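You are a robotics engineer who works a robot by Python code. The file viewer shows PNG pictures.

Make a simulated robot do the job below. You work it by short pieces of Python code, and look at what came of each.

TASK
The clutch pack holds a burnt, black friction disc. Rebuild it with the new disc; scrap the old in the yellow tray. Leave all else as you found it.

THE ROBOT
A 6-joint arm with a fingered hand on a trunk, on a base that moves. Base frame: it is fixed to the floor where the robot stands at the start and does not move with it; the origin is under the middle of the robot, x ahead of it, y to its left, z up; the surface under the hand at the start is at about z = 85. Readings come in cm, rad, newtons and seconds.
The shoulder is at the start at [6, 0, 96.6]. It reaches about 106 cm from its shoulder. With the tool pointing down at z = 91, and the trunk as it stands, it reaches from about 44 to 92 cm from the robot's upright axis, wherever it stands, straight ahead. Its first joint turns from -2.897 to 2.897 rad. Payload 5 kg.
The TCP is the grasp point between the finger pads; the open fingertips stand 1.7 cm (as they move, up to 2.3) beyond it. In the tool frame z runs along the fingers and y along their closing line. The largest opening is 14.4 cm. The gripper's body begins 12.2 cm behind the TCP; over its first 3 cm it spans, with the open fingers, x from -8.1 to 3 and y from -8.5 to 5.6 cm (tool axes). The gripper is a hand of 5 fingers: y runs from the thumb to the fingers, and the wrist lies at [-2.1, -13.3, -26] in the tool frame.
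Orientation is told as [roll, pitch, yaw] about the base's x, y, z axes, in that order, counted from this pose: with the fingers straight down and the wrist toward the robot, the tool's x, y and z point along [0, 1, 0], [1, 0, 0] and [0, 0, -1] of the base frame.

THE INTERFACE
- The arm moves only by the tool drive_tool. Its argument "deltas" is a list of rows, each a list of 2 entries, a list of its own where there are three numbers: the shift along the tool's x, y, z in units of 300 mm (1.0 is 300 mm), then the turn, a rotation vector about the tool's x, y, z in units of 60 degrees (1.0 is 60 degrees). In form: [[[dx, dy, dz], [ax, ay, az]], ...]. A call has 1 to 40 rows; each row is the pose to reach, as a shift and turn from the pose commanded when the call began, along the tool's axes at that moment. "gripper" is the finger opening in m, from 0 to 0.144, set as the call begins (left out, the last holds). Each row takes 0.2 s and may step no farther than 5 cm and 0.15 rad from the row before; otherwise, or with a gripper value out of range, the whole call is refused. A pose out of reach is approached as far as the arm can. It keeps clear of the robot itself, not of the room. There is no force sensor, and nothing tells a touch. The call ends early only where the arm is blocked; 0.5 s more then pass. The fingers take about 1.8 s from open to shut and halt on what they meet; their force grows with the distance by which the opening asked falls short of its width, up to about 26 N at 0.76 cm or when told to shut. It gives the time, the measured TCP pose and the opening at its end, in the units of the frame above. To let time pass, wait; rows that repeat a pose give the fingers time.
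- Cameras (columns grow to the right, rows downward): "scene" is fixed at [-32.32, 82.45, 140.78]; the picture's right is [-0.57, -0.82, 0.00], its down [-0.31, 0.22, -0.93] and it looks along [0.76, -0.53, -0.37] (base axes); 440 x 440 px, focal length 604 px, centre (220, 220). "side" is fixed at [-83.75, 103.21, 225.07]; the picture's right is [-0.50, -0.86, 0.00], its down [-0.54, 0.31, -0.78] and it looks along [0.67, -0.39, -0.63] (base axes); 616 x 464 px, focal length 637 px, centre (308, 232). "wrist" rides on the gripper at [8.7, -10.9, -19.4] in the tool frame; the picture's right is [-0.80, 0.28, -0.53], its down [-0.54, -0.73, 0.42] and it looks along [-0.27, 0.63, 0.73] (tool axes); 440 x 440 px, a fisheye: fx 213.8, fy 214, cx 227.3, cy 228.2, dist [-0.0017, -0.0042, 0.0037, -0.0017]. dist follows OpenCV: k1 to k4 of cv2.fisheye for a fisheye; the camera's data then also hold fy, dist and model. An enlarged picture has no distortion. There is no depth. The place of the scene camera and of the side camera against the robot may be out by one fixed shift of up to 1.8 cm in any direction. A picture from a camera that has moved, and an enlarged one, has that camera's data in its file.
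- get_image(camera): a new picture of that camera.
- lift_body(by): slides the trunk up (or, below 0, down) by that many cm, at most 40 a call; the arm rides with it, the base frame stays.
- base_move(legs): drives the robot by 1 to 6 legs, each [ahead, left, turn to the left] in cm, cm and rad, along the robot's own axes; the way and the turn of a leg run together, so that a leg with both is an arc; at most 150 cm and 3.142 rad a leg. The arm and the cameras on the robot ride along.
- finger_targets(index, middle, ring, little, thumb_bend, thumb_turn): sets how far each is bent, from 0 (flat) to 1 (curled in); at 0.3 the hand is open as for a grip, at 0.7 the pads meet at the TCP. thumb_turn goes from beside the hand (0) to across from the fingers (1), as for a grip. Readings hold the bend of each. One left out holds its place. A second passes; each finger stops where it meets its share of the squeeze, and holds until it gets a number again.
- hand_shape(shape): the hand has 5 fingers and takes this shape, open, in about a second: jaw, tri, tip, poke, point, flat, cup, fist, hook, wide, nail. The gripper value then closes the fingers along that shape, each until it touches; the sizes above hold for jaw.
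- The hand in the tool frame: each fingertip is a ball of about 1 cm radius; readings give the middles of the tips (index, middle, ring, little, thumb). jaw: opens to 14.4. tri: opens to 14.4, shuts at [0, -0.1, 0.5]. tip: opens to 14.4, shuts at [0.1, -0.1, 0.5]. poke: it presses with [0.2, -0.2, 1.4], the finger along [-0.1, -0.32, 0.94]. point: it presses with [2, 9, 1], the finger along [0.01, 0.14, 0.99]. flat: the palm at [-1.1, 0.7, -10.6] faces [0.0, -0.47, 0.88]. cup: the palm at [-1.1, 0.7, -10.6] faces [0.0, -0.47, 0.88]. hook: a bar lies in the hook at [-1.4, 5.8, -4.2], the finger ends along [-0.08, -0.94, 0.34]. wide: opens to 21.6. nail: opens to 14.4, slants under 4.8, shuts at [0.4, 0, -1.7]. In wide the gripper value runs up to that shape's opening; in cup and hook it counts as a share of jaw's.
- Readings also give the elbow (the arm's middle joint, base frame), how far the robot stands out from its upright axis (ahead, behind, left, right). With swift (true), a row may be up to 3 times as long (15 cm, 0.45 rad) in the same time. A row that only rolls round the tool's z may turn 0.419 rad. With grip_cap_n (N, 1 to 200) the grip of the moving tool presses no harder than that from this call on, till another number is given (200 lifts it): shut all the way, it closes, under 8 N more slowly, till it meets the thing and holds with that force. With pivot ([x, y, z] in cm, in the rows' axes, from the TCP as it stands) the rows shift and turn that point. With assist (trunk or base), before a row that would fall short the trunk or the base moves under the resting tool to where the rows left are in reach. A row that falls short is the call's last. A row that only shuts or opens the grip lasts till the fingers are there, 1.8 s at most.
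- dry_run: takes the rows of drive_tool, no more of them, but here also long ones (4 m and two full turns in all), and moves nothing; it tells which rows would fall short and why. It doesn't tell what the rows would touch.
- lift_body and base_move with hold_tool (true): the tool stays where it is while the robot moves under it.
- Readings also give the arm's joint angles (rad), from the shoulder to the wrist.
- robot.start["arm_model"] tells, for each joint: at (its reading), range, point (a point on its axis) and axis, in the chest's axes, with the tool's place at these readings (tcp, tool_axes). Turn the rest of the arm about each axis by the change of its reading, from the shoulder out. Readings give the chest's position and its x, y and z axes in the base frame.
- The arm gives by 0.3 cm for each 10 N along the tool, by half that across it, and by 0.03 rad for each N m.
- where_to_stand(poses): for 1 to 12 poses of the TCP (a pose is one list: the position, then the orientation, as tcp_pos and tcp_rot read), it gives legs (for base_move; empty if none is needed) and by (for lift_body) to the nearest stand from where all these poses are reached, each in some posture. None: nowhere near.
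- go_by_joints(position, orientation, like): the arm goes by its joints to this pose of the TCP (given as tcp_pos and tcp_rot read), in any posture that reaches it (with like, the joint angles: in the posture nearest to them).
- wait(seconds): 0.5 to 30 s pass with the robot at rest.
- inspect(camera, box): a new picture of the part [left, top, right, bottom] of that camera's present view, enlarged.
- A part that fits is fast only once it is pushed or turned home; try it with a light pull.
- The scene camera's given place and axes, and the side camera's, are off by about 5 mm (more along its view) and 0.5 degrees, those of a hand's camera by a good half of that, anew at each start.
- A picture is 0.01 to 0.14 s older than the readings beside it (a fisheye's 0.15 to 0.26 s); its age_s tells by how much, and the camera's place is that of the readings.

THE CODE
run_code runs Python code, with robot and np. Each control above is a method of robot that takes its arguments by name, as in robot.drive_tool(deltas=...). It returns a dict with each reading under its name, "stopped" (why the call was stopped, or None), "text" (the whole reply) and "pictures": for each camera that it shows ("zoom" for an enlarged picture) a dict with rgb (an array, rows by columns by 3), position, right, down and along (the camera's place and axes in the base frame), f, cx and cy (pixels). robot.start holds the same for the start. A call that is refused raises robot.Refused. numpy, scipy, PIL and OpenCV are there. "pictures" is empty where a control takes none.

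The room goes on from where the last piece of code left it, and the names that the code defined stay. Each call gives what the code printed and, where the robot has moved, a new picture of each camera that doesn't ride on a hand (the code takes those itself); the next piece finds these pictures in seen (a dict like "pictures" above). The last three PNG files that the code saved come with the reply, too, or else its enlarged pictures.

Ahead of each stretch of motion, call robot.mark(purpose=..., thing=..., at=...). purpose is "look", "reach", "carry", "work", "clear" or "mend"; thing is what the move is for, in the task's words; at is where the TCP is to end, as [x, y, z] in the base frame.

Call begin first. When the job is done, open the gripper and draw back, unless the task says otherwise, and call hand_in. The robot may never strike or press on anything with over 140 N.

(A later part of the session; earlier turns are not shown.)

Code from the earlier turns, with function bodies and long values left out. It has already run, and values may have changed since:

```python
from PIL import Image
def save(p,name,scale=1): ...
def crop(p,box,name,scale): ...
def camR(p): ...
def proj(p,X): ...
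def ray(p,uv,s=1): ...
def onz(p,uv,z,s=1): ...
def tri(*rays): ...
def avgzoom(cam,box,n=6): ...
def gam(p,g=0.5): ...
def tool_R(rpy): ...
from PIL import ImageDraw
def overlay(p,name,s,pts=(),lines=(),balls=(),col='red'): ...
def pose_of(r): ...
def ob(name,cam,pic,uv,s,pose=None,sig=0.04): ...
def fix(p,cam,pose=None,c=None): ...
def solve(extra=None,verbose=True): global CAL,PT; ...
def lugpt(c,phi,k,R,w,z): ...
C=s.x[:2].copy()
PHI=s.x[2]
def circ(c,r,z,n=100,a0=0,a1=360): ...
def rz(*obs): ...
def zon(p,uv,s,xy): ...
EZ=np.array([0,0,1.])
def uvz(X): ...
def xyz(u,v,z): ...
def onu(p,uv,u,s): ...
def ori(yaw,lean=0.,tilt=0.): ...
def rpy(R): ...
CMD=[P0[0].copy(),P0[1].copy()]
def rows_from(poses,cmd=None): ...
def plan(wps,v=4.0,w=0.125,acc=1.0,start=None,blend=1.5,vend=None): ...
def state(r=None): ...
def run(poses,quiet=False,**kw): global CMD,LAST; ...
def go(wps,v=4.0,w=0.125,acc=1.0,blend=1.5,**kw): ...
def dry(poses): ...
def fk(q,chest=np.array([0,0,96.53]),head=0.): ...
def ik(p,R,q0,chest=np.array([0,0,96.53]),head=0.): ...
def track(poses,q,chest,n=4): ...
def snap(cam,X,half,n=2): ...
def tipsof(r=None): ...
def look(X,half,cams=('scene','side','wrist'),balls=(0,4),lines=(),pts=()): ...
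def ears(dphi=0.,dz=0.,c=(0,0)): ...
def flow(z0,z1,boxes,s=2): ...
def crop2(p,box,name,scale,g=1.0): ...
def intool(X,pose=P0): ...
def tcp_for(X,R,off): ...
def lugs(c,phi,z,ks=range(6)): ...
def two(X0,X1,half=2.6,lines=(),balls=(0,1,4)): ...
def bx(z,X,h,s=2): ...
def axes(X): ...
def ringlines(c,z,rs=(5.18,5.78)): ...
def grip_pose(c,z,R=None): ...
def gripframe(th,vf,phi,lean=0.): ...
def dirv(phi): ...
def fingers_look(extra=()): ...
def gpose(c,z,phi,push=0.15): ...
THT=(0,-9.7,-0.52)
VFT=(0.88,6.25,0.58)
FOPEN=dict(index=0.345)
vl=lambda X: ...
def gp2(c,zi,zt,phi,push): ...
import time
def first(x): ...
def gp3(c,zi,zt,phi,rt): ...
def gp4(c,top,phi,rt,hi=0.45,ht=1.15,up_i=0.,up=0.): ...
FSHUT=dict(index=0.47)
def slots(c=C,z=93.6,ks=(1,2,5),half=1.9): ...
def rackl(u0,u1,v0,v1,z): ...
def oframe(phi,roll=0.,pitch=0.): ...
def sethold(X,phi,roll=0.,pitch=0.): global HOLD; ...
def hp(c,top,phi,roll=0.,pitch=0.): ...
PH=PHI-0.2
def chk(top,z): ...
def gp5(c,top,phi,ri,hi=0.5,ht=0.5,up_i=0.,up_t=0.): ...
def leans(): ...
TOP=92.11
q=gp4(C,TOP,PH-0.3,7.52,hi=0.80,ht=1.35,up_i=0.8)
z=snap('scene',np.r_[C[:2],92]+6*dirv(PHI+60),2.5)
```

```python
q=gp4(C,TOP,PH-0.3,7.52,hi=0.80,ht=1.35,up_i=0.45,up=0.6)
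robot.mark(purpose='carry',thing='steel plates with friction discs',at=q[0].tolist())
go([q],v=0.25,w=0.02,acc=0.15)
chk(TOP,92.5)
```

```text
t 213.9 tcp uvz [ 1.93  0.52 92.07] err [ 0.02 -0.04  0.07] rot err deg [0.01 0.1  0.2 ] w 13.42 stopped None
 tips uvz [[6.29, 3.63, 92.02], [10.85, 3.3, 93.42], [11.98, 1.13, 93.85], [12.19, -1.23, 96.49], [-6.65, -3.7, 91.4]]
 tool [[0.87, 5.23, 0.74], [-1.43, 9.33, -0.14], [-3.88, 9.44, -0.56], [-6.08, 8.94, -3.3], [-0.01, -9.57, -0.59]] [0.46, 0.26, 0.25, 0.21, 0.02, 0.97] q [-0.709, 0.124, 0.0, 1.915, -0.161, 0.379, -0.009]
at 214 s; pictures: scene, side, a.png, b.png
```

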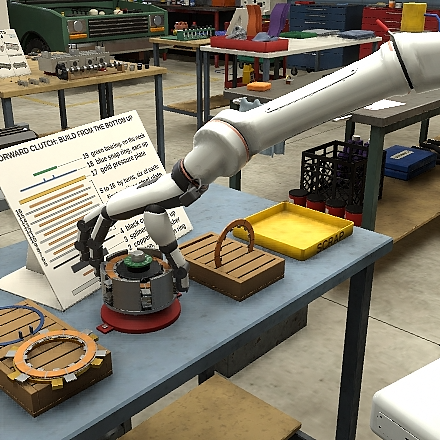

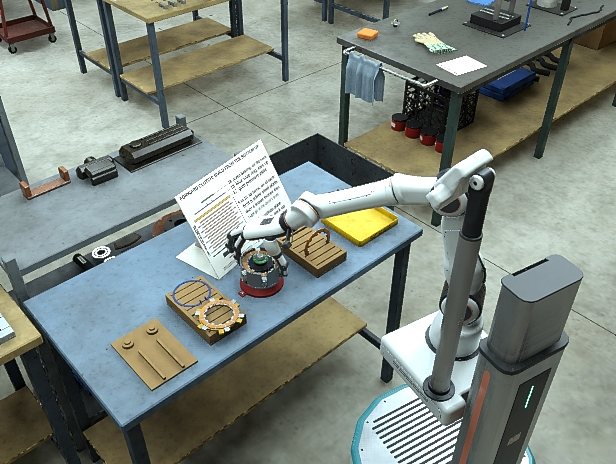

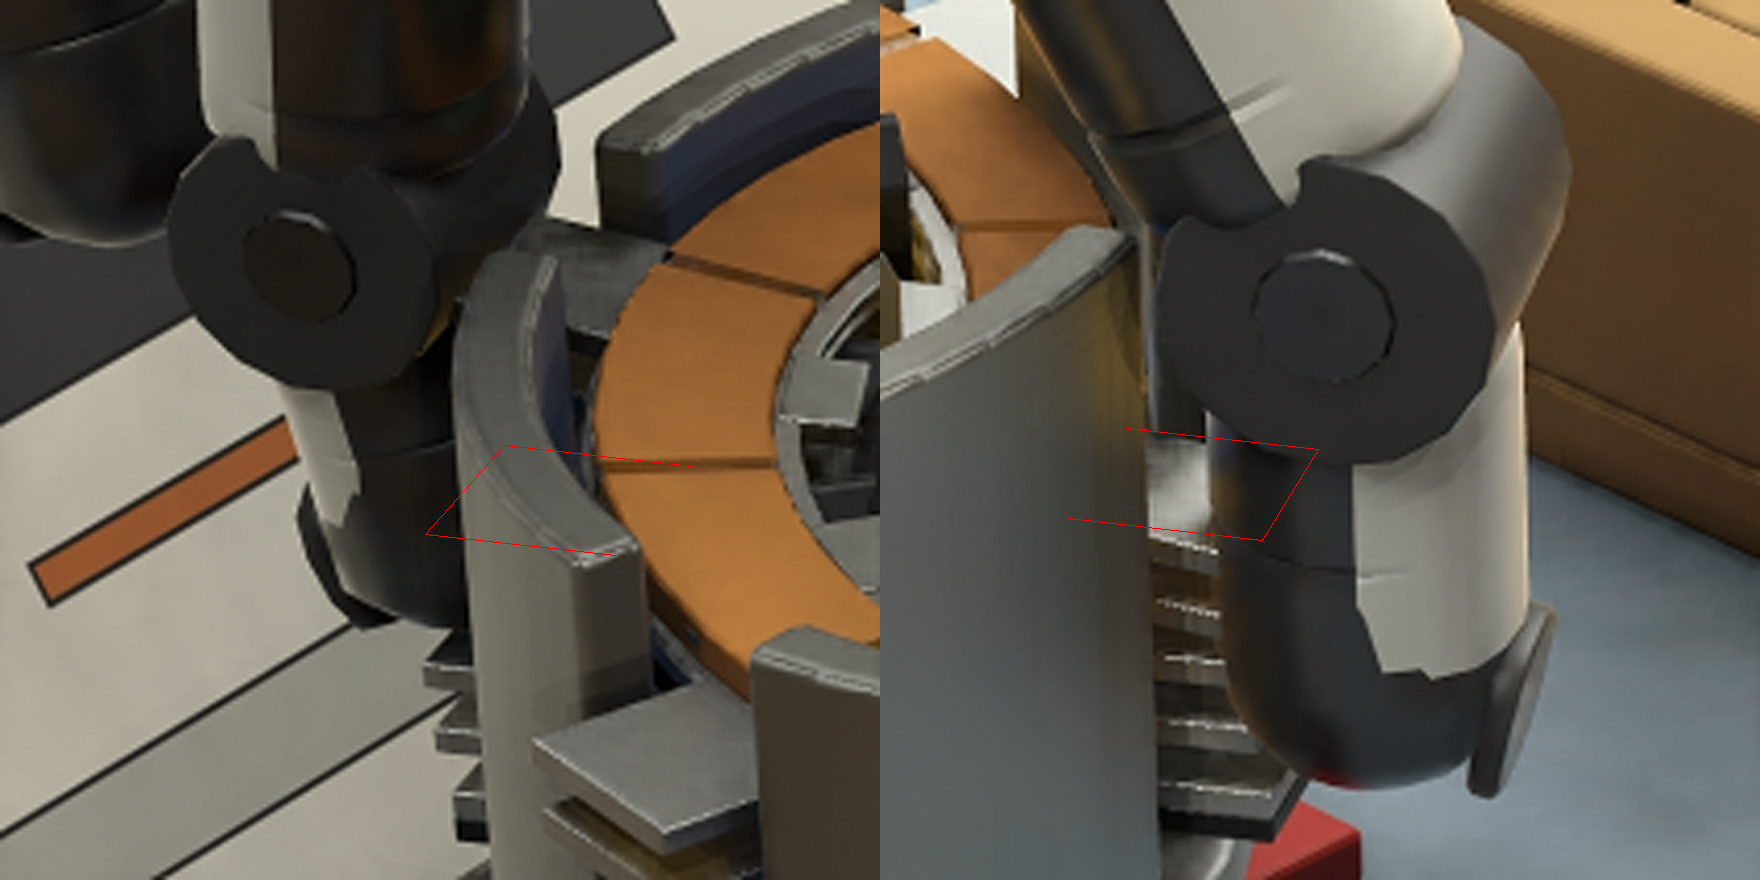

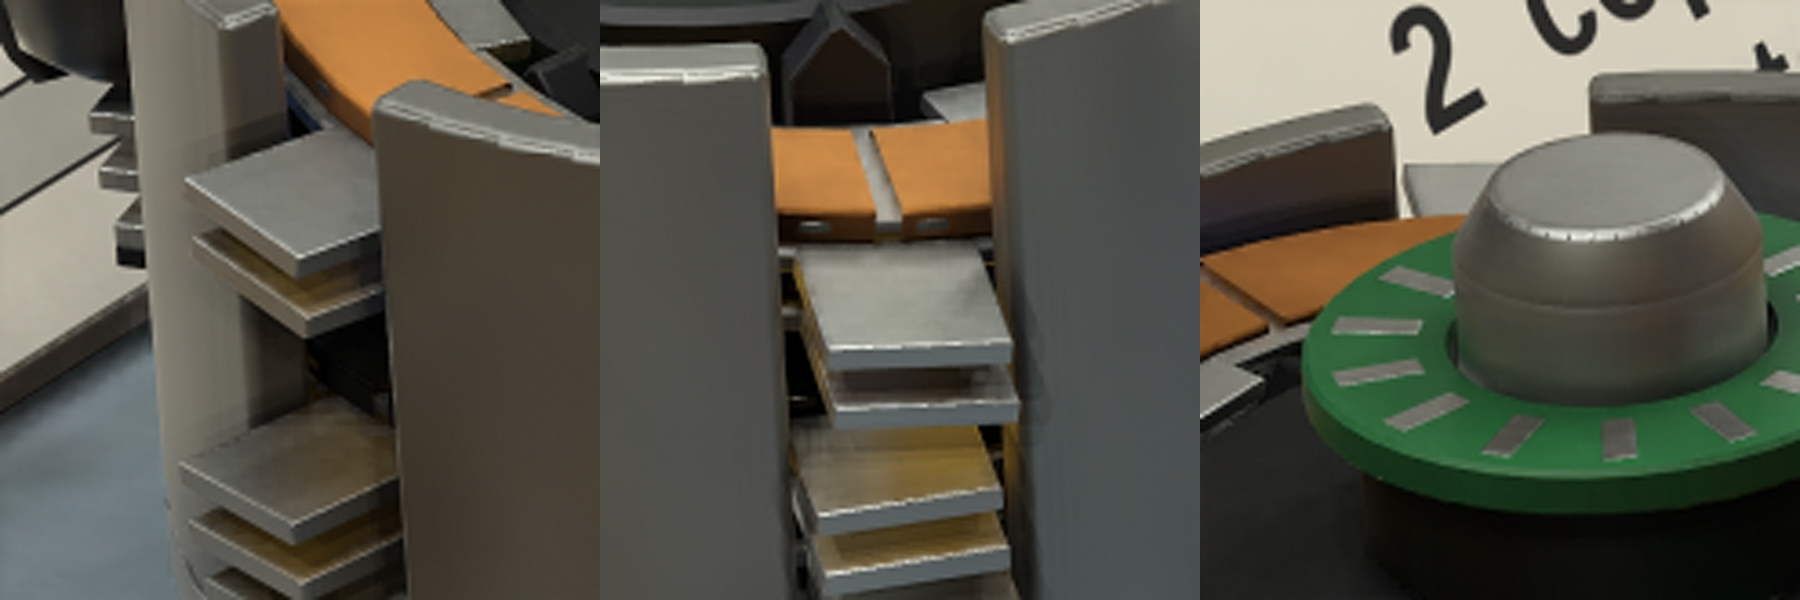

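```python
q=gp4(C,TOP,PH-0.3,7.48,hi=0.80,ht=1.35,up_i=0.25,up=1.1)
go([q],v=0.25,w=0.02,acc=0.15)
chk(TOP,92.5)
```

```text
t 214.9 tcp uvz [ 1.86  0.48 92.6 ] err [ 0.11  0.02 -0.09] rot err deg [-0.34 -0.19  0.21] w 13.71 stopped None
 tips uvz [[6.59, 3.73, 92.86], [10.8, 3.26, 93.8], [11.94, 1.08, 94.2], [12.19, -1.27, 96.84], [-6.67, -3.8, 91.96]]
 tool [[0.84, 5.67, 0.4], [-1.43, 9.33, -0.14], [-3.88, 9.44, -0.56], [-6.08, 8.94, -3.3], [-0.09, -9.55, -0.46]] [0.44, 0.26, 0.25, 0.21, 0.05, 0.97] q [-0.705, 0.124, 0.0, 1.894, -0.147, 0.419, -0.038]
at 215 s; pictures: scene, side, a.png, b.png
```

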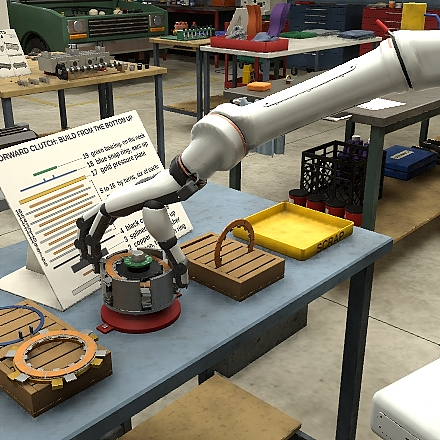

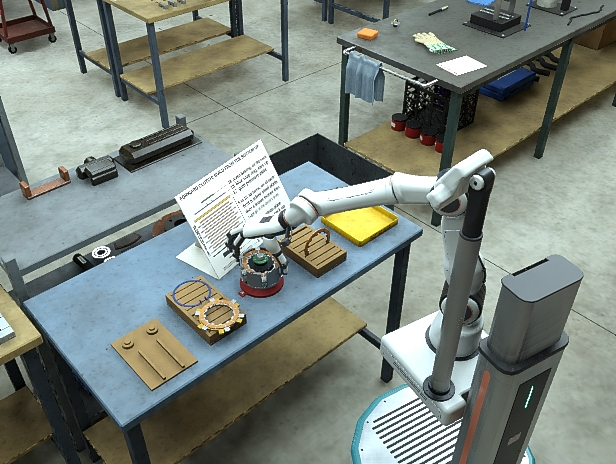

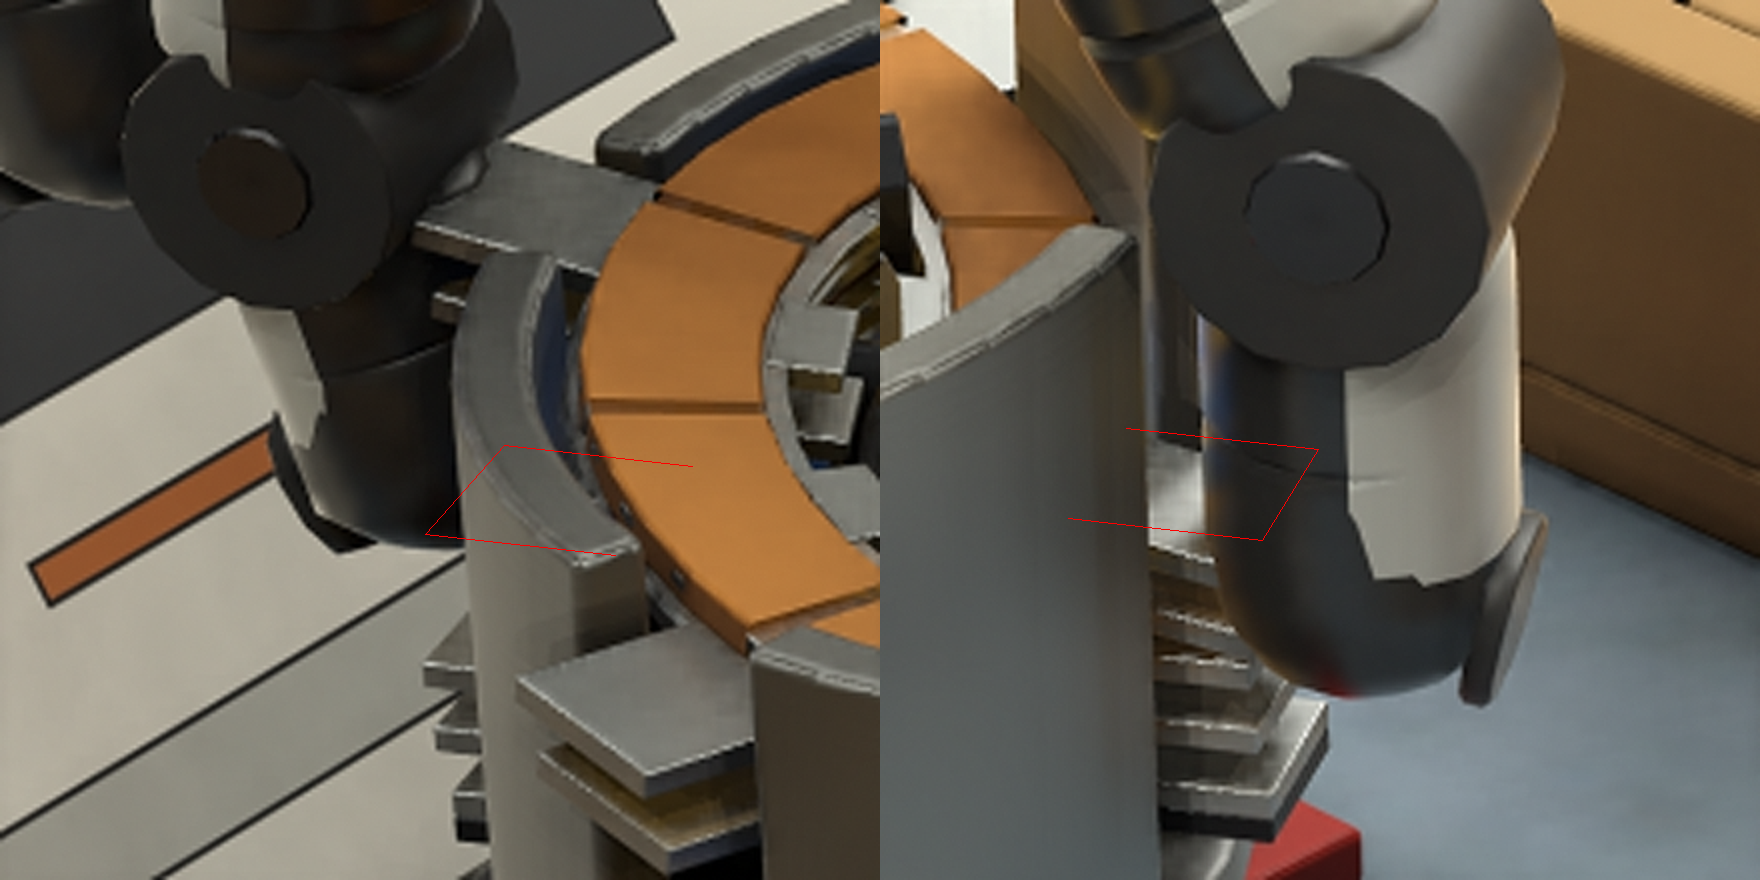

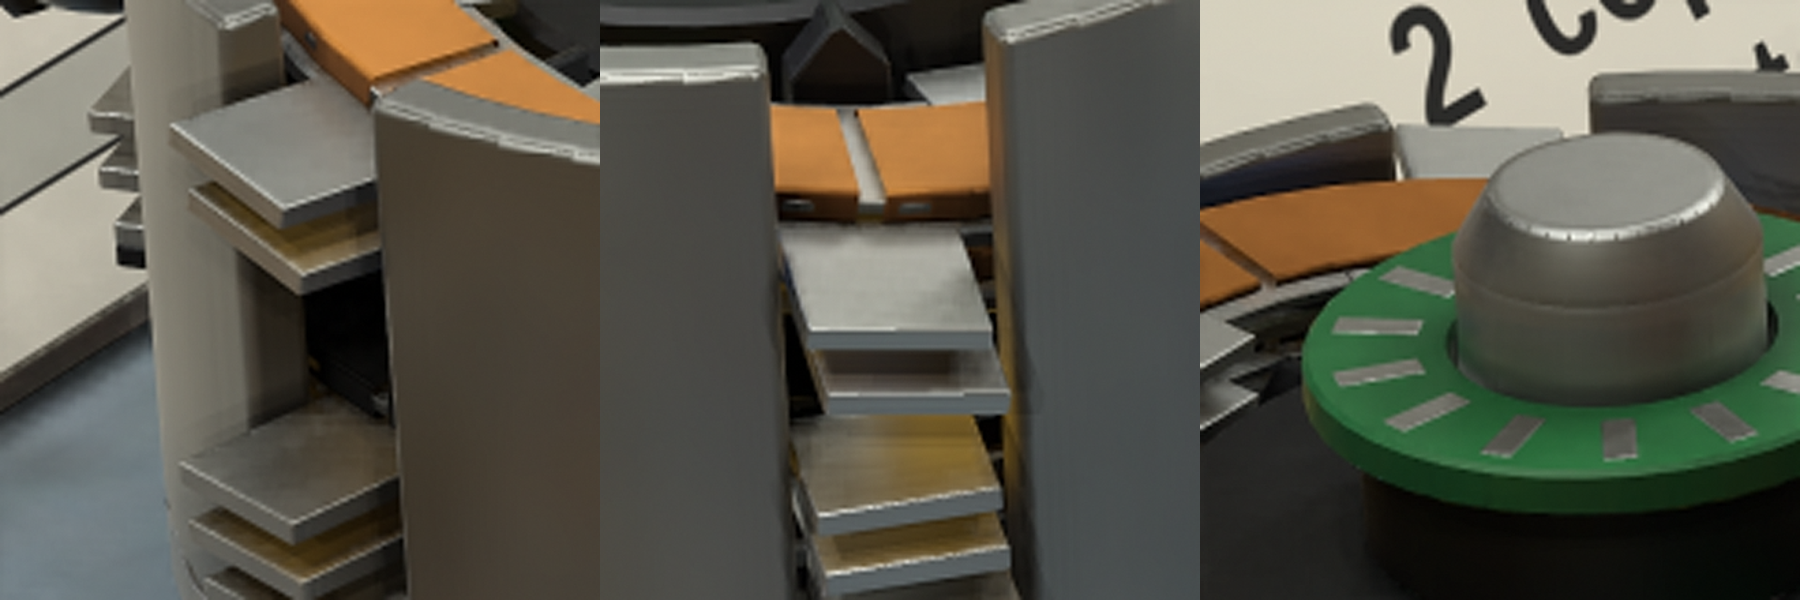

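```python
print(FOPEN,FSHUT,THT,VFT)
items=[]
for k,v in list(globals().items()):
    if isinstance(v,dict) and 'rgb' in v: items.append((k,v))
    elif isinstance(v,(list,tuple)) and len(v) and isinstance(v[0],dict) and 'rgb' in v[0]:
        for j,x in enumerate(v):
            if isinstance(x,dict) and 'rgb' in x and j<2: items.append((f'{k}[{j}]',x))
print(len(items),[k for k,_ in items])
n=len(items); cols=10; s=200
Mo=Image.new('RGB',(cols*s,((n+cols-1)//cols)*s)); d=ImageDraw.Draw(Mo)
for i,(k,v) in enumerate(items):
    Mo.paste(Image.fromarray(v['rgb']).resize((s,s)),((i%cols)*s,(i//cols)*s)); d.text(((i%cols)*s+3,(i//cols)*s+3),k,fill='red')
Mo.save('a.png')
save(robot.start['pictures']['scene'],'b.png',2)
```

```text
{'index': 0.345} {'index': 0.47} (0, -9.7, -0.52) (0.88, 6.25, 0.58)
117 ['Z1', 'Z2', 'Z3', 'Z4', 'Z5', 'W0', 'Z', 'a', 'b', 'WZ1', 'WZ2', 'ZH', 'S_top', 'D_top', 'ZH1', 'ZH2', 'WZ3', 'S_a', 'D_a', 'W_a', 'St', 'Dt', 'Zf', 'ZE', 'DE', 'A0[0]', 'A0[1]', 'ZEf', 'DEf', 'Z2f', 'ND', 'NS', 'NL', 'NDf', 'NSf', 'NLf', 'L1[0]', 'L1[1]', 'w', 'W1', 'L2[0]', 'L2[1]', 'L3[0]', 'L3[1]', 'L3a', 'L4[0]', 'L4[1]', 'z', 'zb', 'za', 'L5[0]', 'L5[1]', 'zA', 'zB', 'zC', 'A', 'B', 'W', 'G1[0]', 'G1[1]', 'G2[0]', 'G2[1]', 'zb2', 'N1[0]', 'N1[1]', 'zb_', 'zc', 'N2[0]', 'N2[1]', 'z0', 'N3[0]', 'N3[1]', 'N4[0]', 'N4[1]', 'N5[0]', 'R1[0]', 'R1[1]', 'R2[0]', 'R2[1]', 'RREL[0]', 'RREL[1]', 'zr', 'zq', 'zw', 'F0[0]', 'F0[1]', 'zt0', 'G3[0]', 'G3[1]', 'z3', 'z1', 'z2', 'A1[0]', 'A1[1]', 'M0', 'A2[0]', 'A2[1]', 'M1', 'w2', 's2', 'A3[0]', 'A3[1]', 'M2', 'A4[0]', 'A4[1]', 'M3', '_', 'x', 'xs[0]', 'y', 'A5[0]', 'A5[1]', 'M4', 'A6', 'M5', 'zs', 'zd']
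at 215 s; pictures: b.png
```

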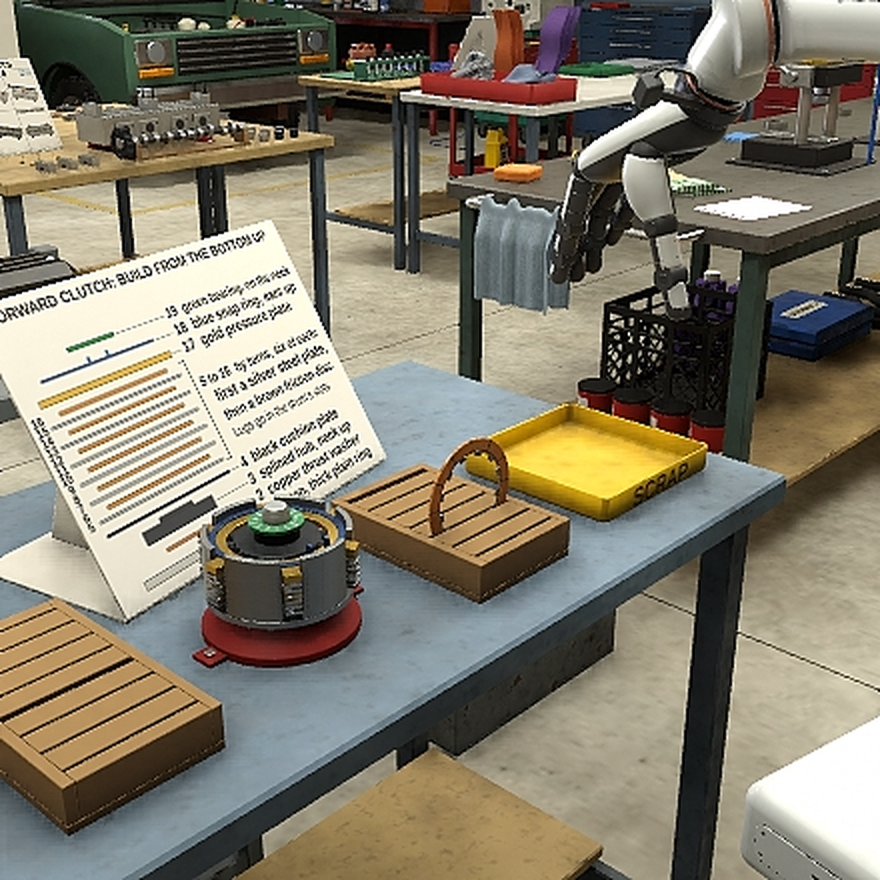

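```python
sel=[(k,v) for k,v in items if k in ('ZH','ZH1','ZH2','L1[0]','L2[0]','L3[0]','L3a','L4[0]','L5[0]','G1[0]','G2[0]','F0[0]','F0[1]','zt0','G3[0]','G3[1]','z3','z1','z2','A1[0]','A1[1]','A2[0]','A2[1]','A3[1]','A4[1]','A5[1]','A6','zs','zd','zq')]
cols=6; s=290; n=len(sel)
Mo=Image.new('RGB',(cols*s,((n+cols-1)//cols)*s)); d=ImageDraw.Draw(Mo)
for i,(k,v) in enumerate(sel):
    Mo.paste(Image.fromarray(v['rgb']).resize((s,s)),((i%cols)*s,(i//cols)*s)); d.text(((i%cols)*s+3,(i//cols)*s+3),k,fill='red')
Mo.crop((0,0,cols*s,3*s)).save('a.png'); Mo.crop((0,3*s,cols*s,Mo.height)).save('b.png')
```

```text
at 215 s; pictures: a.png, b.png
```

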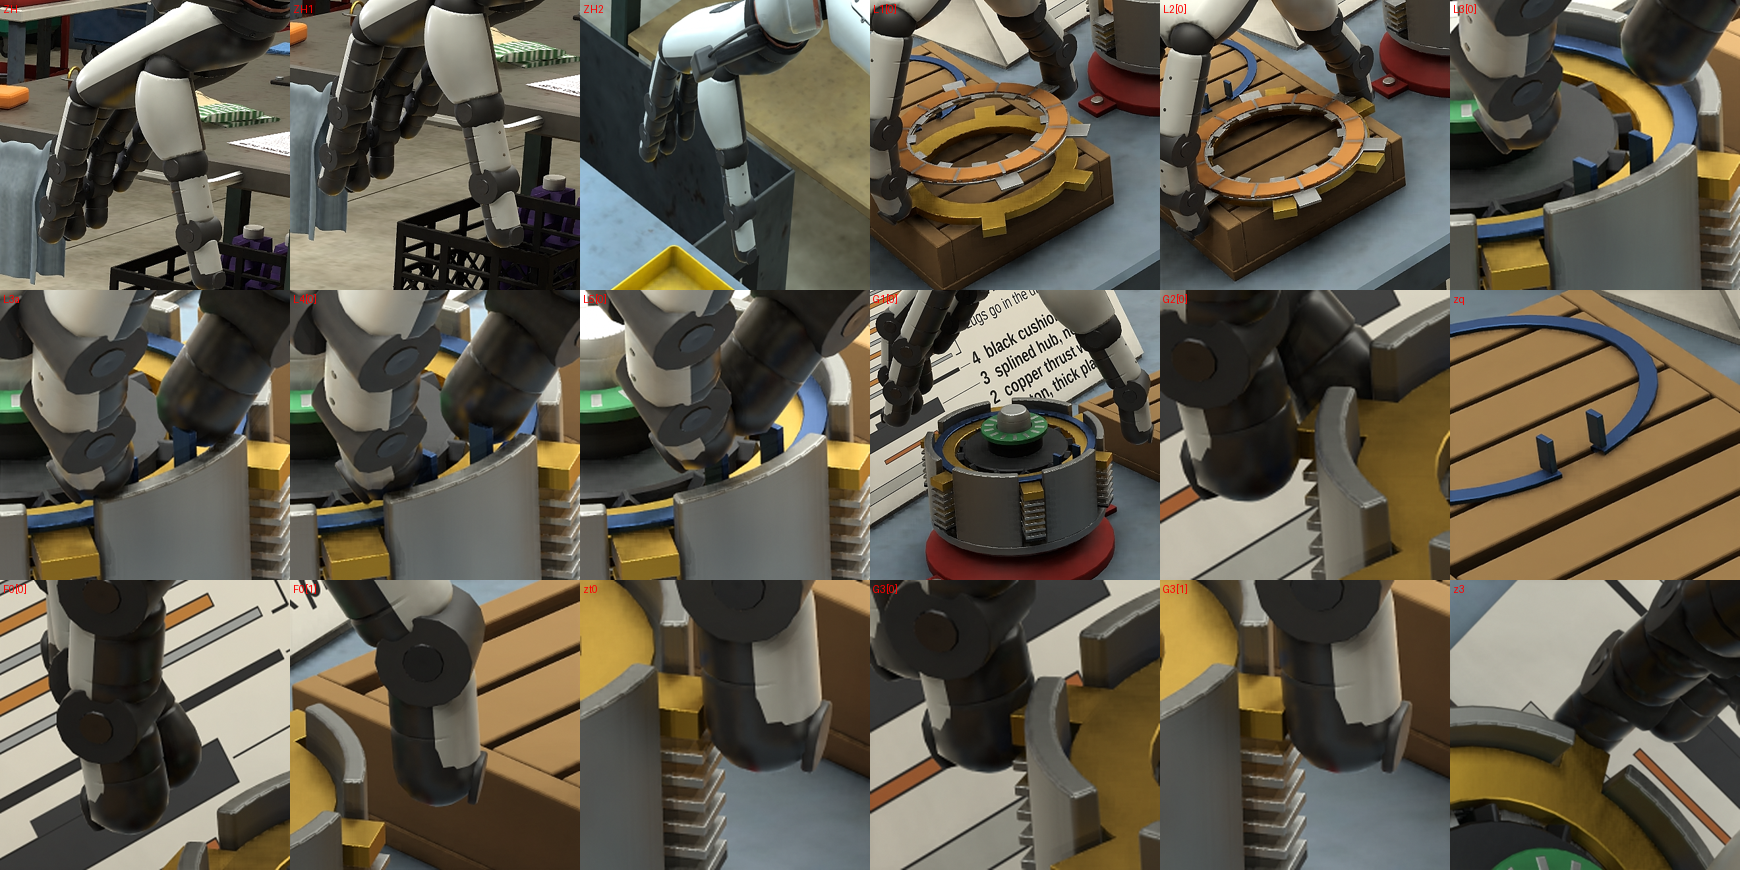

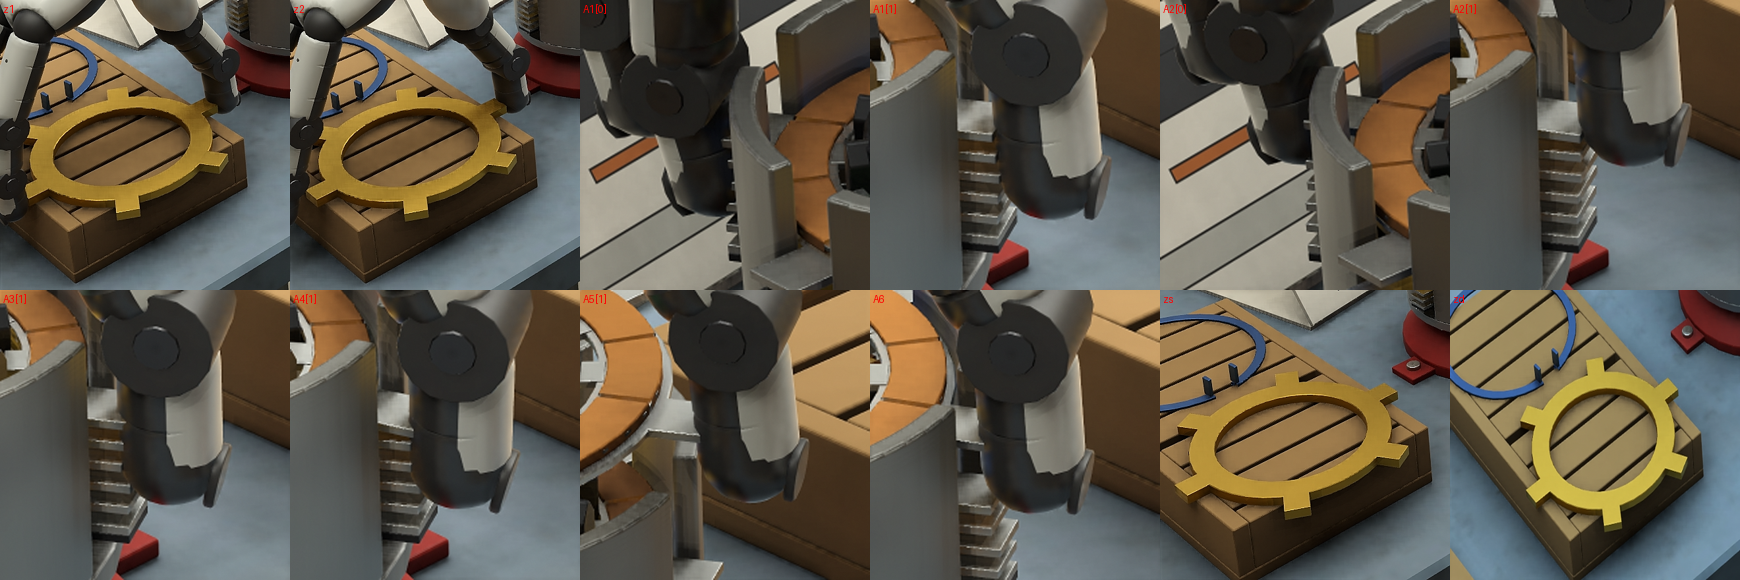

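```python
q=gp4(C,TOP,PH-0.3,7.62,hi=0.85,ht=0.95)
robot.mark(purpose='mend',thing='steel plates with friction discs',at=q[0].tolist())
ps=plan([q],v=0.6,w=0.03,acc=0.4); print(len(ps)); ps+=[ps[-1]]*(7-len(ps))
run(ps,gripper=0.19)
snap('scene',np.r_[C,93],3,n=1); time.sleep(0.5)
leans()
slots(z=92.3).save('c.png')
```

```text
3
t 216.8 tcp uvz [ 1.78  0.57 91.74] err [ 0.07 -0.14 -0.36] rot err deg [-0.4   0.22  0.48] w 19.95 stopped None
 tips uvz [[10.68, 5.86, 93.72], [11.9, 3.77, 93.57], [13.02, 1.65, 94.19], [13.26, -0.76, 96.75], [-8.71, -4.66, 92.99]]
 tool [[0.89, 10.44, -1.2], [-1.52, 10.61, -1.05], [-3.92, 10.74, -1.67], [-6.18, 10.1, -4.3], [-0.12, -11.59, -2.13]] [0.21, 0.21, 0.19, 0.09, 0.0, 1.0] q [-0.709, 0.154, 0.0, 1.866, -0.173, 0.468, -0.04]
at 226 s; pictures: scene, side, a.png, b.png, c.png
```

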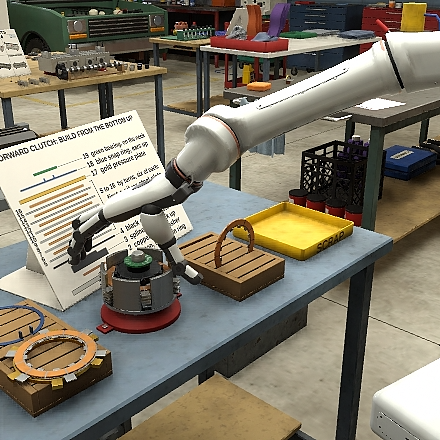

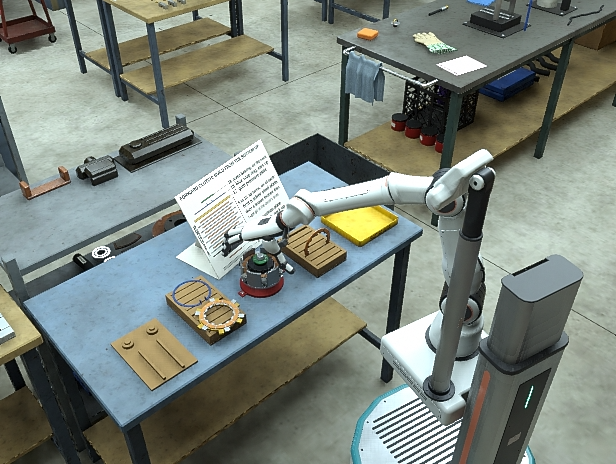

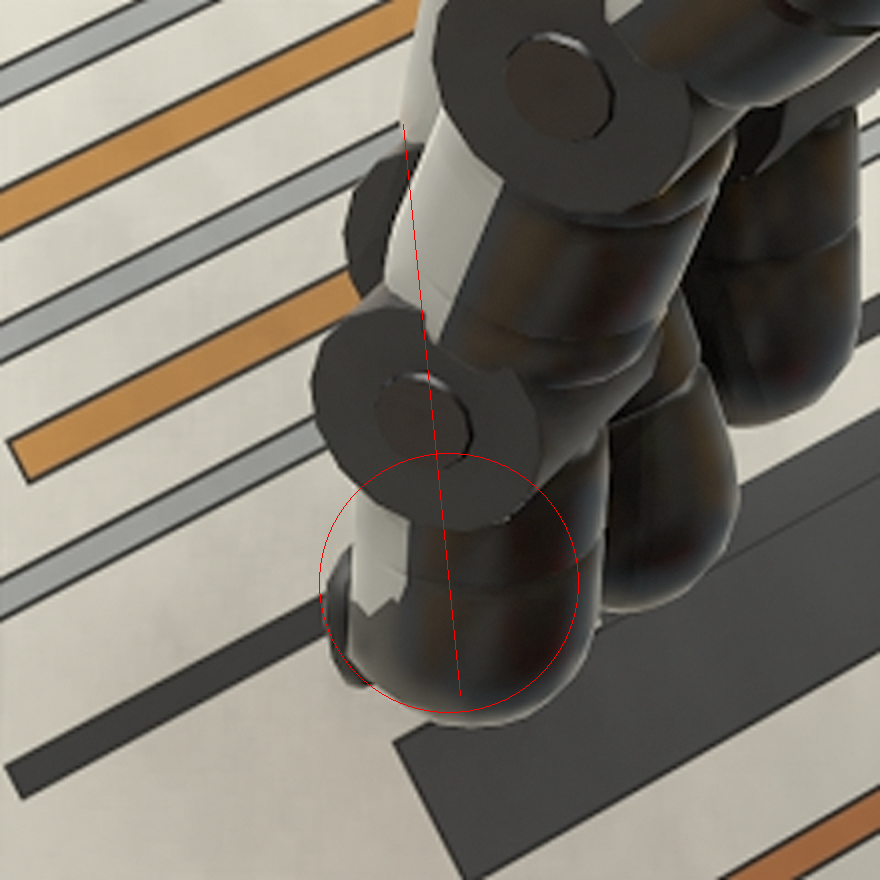

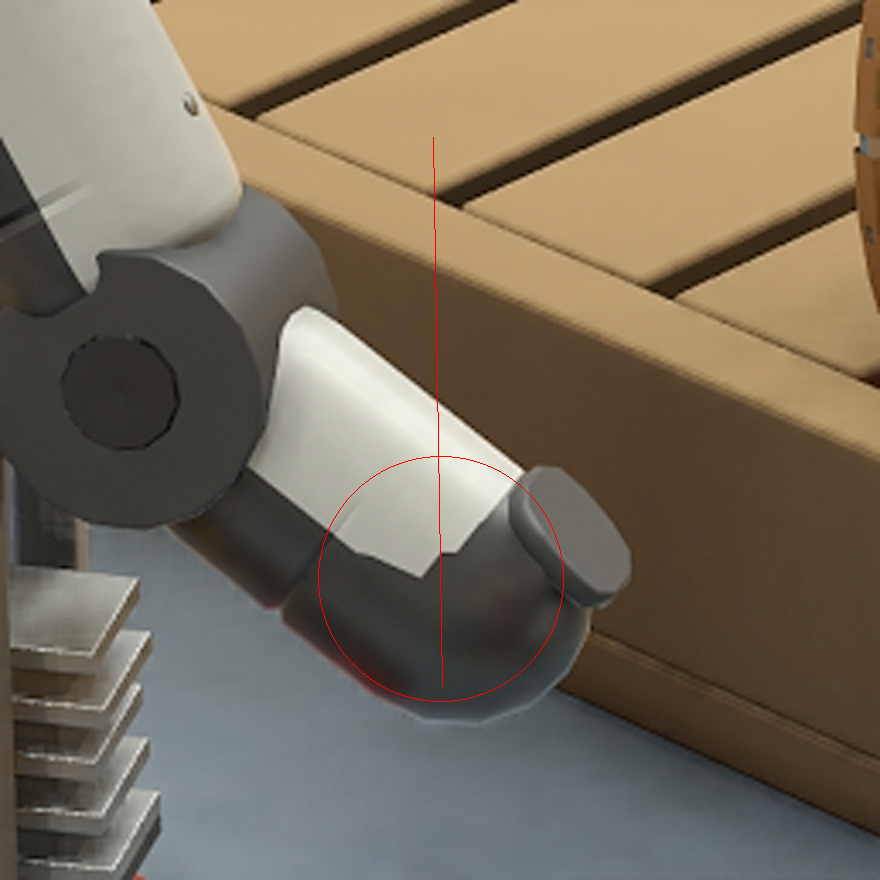

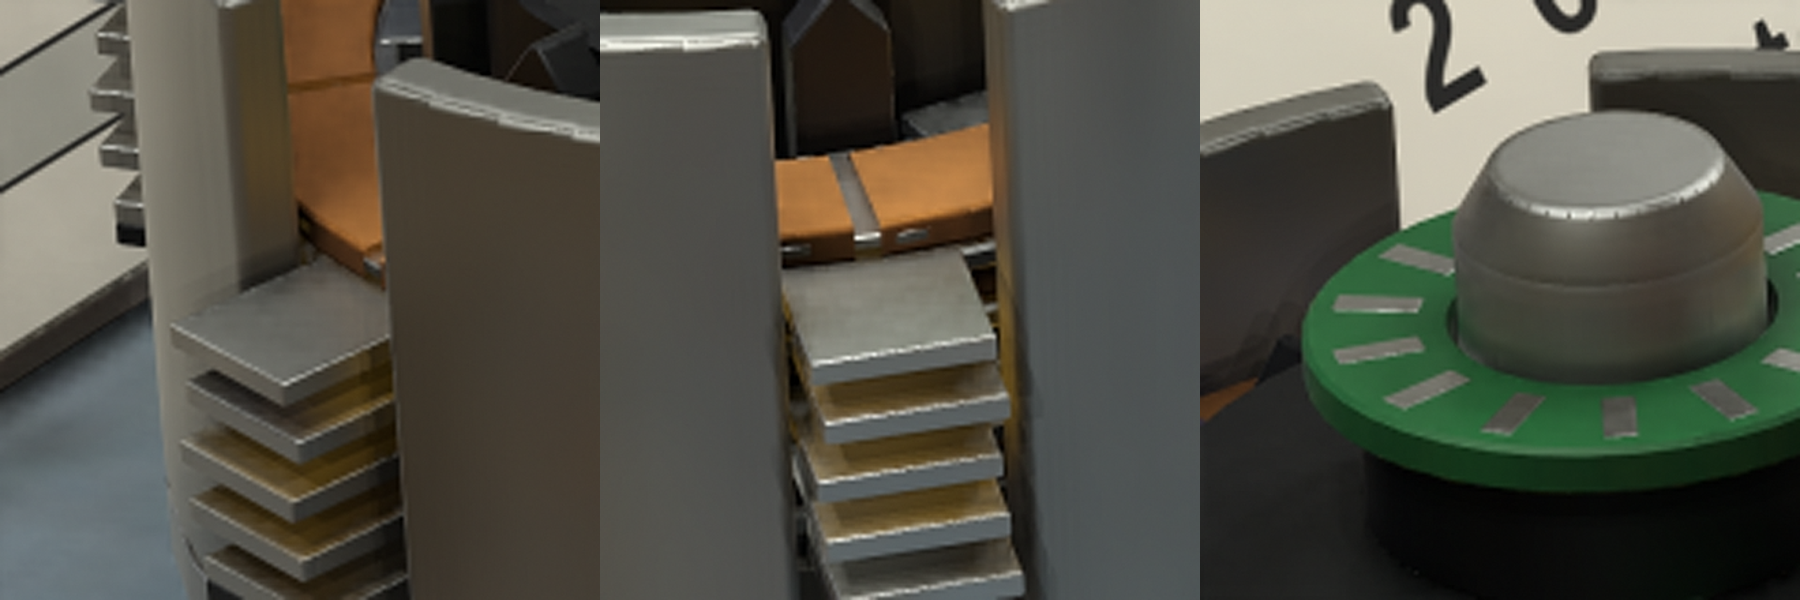

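```python
r=robot.get_image(camera='scene'); print(r['text'])
z=snap('scene',np.r_[C,97]-5*dirv(PHI),9); save(gam(z,0.8),'a.png',2)
z=snap('side',np.r_[C,97]-5*dirv(PHI),9); save(gam(z,0.8),'b.png',1.6)
```

```text
taken
at 231 s; pictures: a.png, b.png
```

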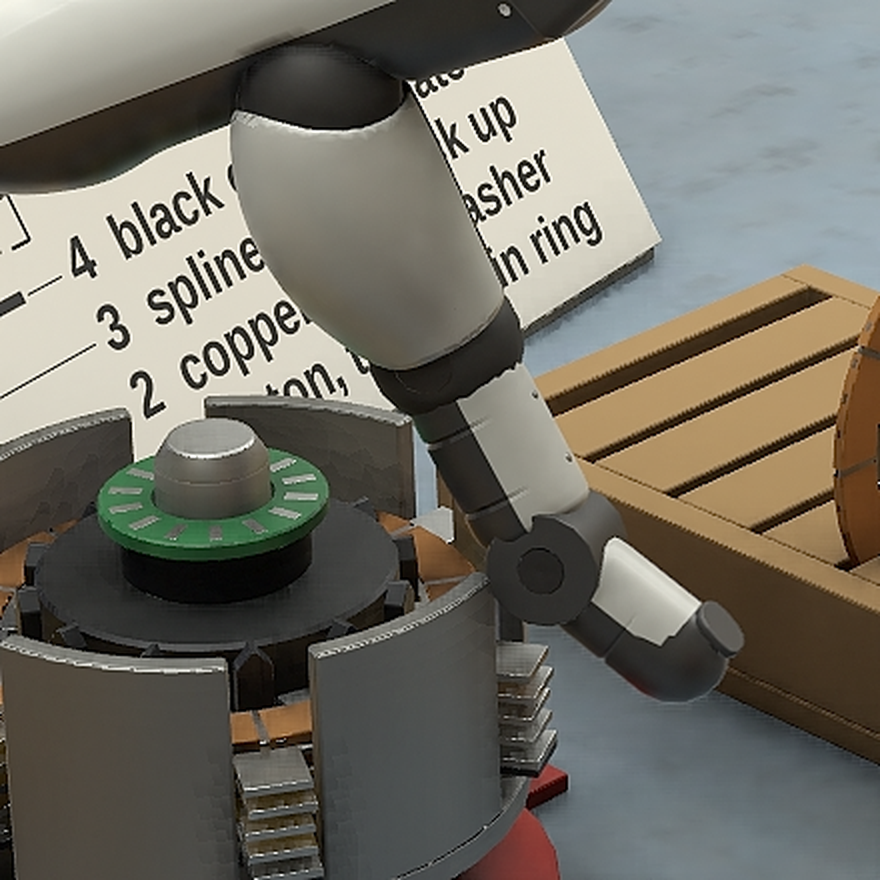

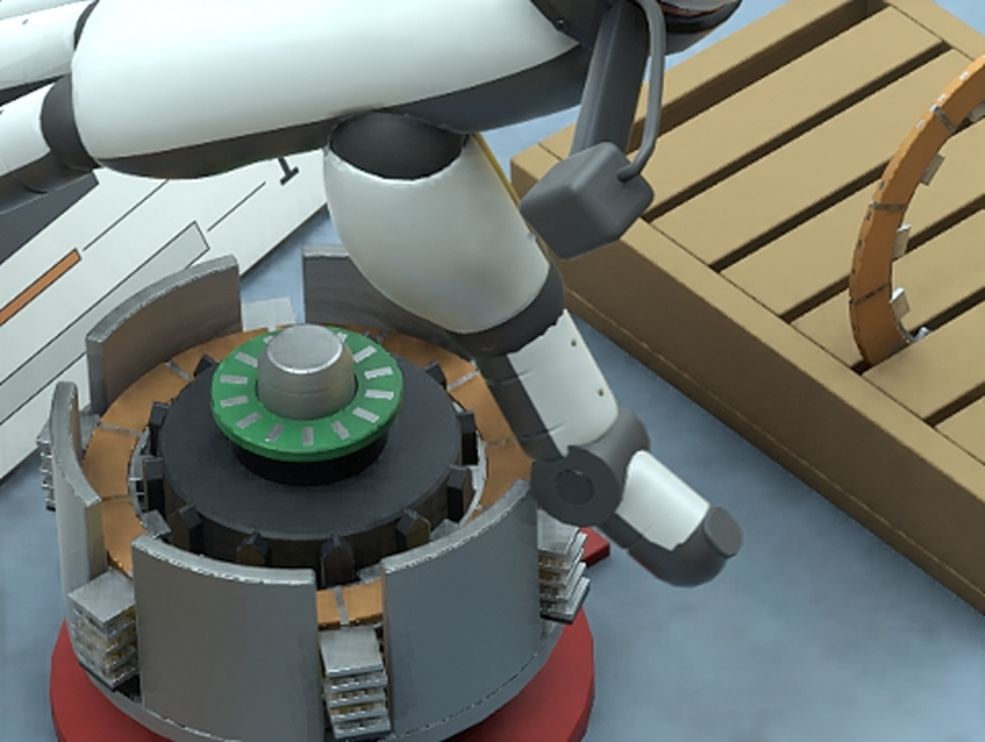

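```python
q=gp4(C,TOP,PH-0.3,8.85,hi=0.8,ht=1.1)
go([q],v=1.0,w=0.03,acc=0.6,quiet=True)
run([tuple(CMD)]*2,gripper=0.158)
snap('scene',np.r_[C,93],3,n=1); time.sleep(0.5)
T=tipsof(); z=snap('scene',T[4]+1.2*EZ,3.5); overlay(gam(z,0.75),'a.png',2,balls=[(T[4],1)],lines=[np.array([T[4]-EZ,T[4]+4*EZ])])
z=snap('scene',np.r_[C,97]-5*dirv(PHI),9); save(gam(z,0.8),'b.png',2)
```

```text
t 235.7 tcp uvz [ 0.77 -0.19 91.39] err [ 0.01  0.01 -0.04] rot err deg [-0.18 -0.25 -0.21] w 15.75 stopped None
 tips uvz [[8.25, 4.52, 91.95], [9.46, 2.28, 91.84], [10.55, 0.34, 92.46], [10.94, -1.87, 95.0], [-7.33, -4.3, 90.81]]
 tool [[0.87, 8.81, 0.14], [-1.67, 8.89, 0.24], [-3.89, 9.04, -0.38], [-6.03, 8.61, -2.98], [-0.06, -9.1, -0.14]] [0.29, 0.28, 0.27, 0.25, 0.37, 0.97] q [-0.703, 0.12, 0.0, 1.913, -0.14, 0.443, -0.068]
at 236 s; pictures: scene, side, a.png, b.png
```

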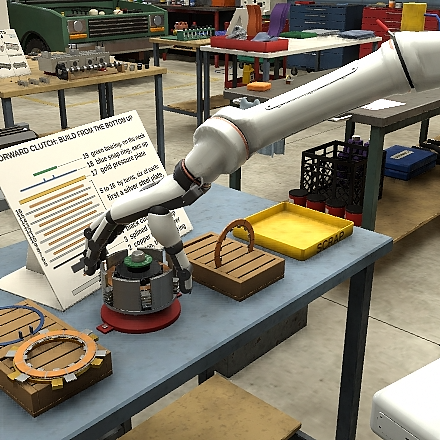

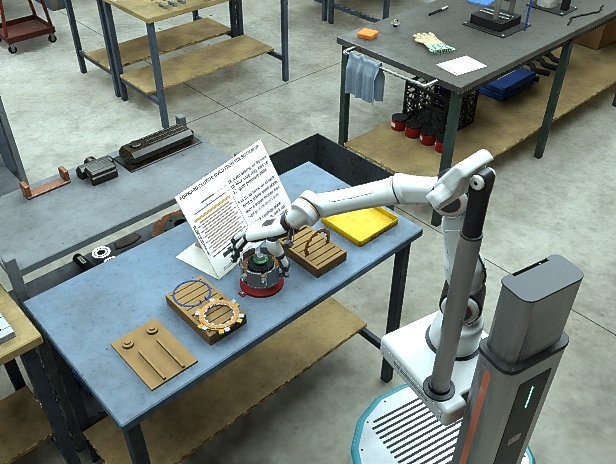

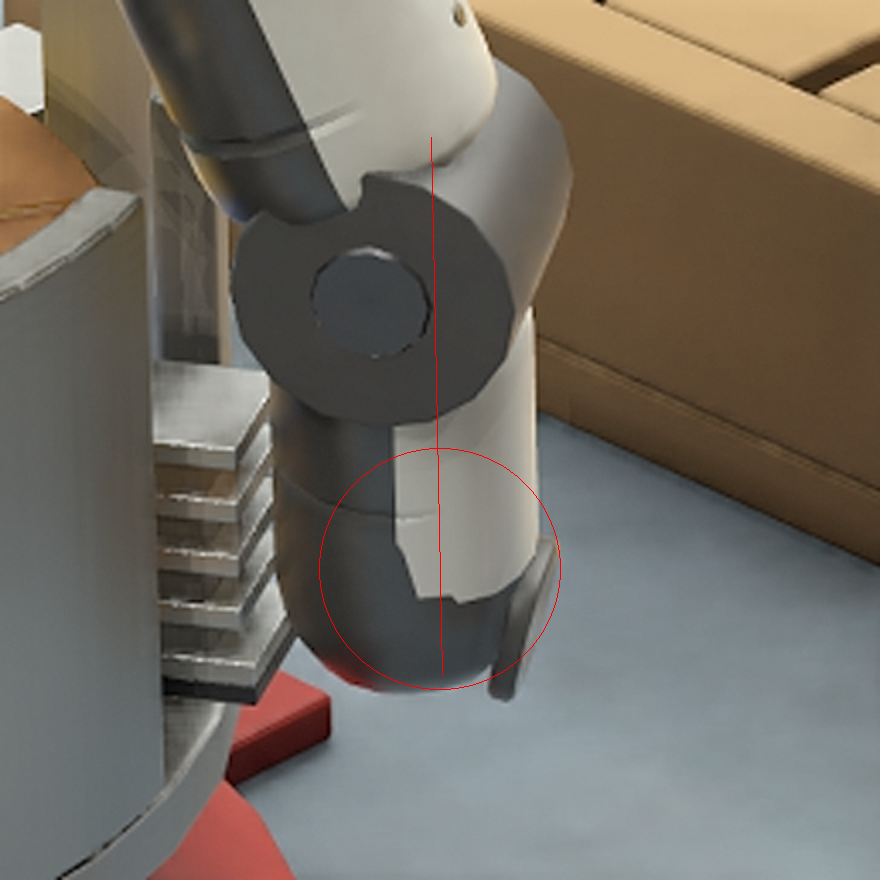

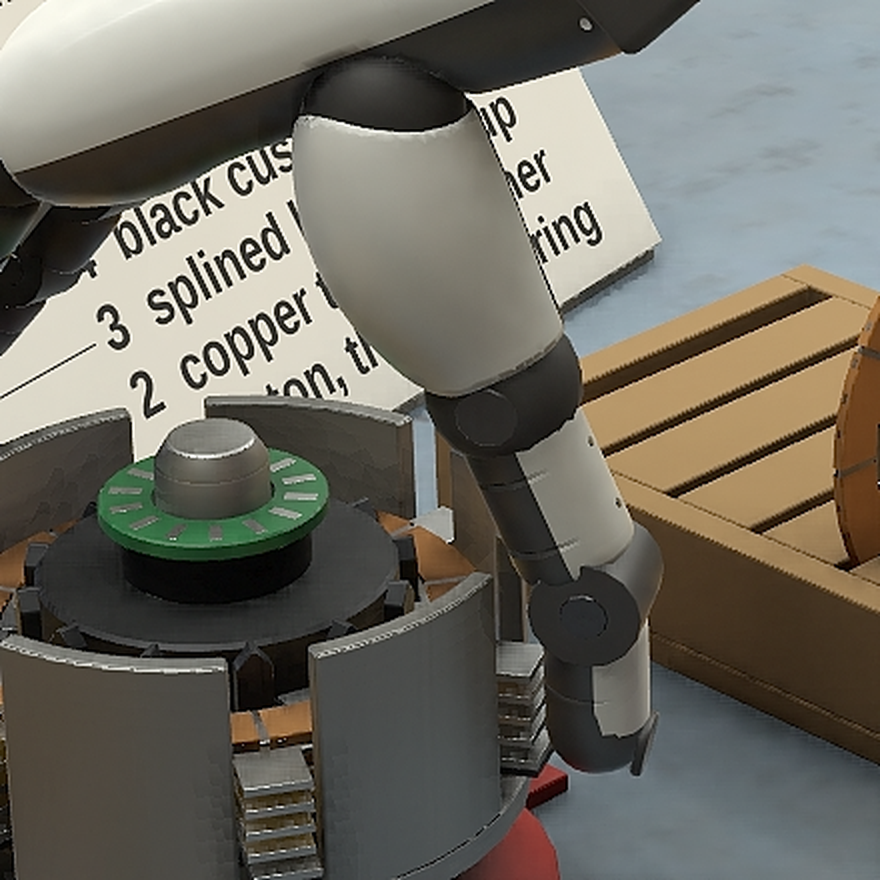

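```python
LAST=robot.wait(seconds=0.5); state()
T=tipsof(); leans()
z=snap('side',T[4]+1.2*EZ,3.5); overlay(gam(z,0.75),'c.png',1.6,balls=[(T[4],1)],lines=[np.array([T[4]-EZ,T[4]+4*EZ])])
```

```text
t 236.2 tcp uvz [ 0.79 -0.22 91.42] err [-0.01  0.04 -0.07] rot err deg [-0.24 -0.15 -0.21] w 15.79 stopped None
 tips uvz [[8.44, 4.55, 92.19], [9.48, 2.26, 91.89], [10.56, 0.31, 92.51], [11.04, -1.88, 95.15], [-7.25, -4.26, 90.76]]
 tool [[0.84, 9.01, -0.04], [-1.67, 8.89, 0.24], [-3.89, 9.04, -0.38], [-6.05, 8.71, -3.07], [-0.03, -9.02, -0.07]] [0.28, 0.28, 0.27, 0.24, 0.38, 0.97] q [-0.703, 0.119, 0.0, 1.915, -0.138, 0.442, -0.068]
at 236 s; pictures: scene, side, a.png, b.png, c.png
```

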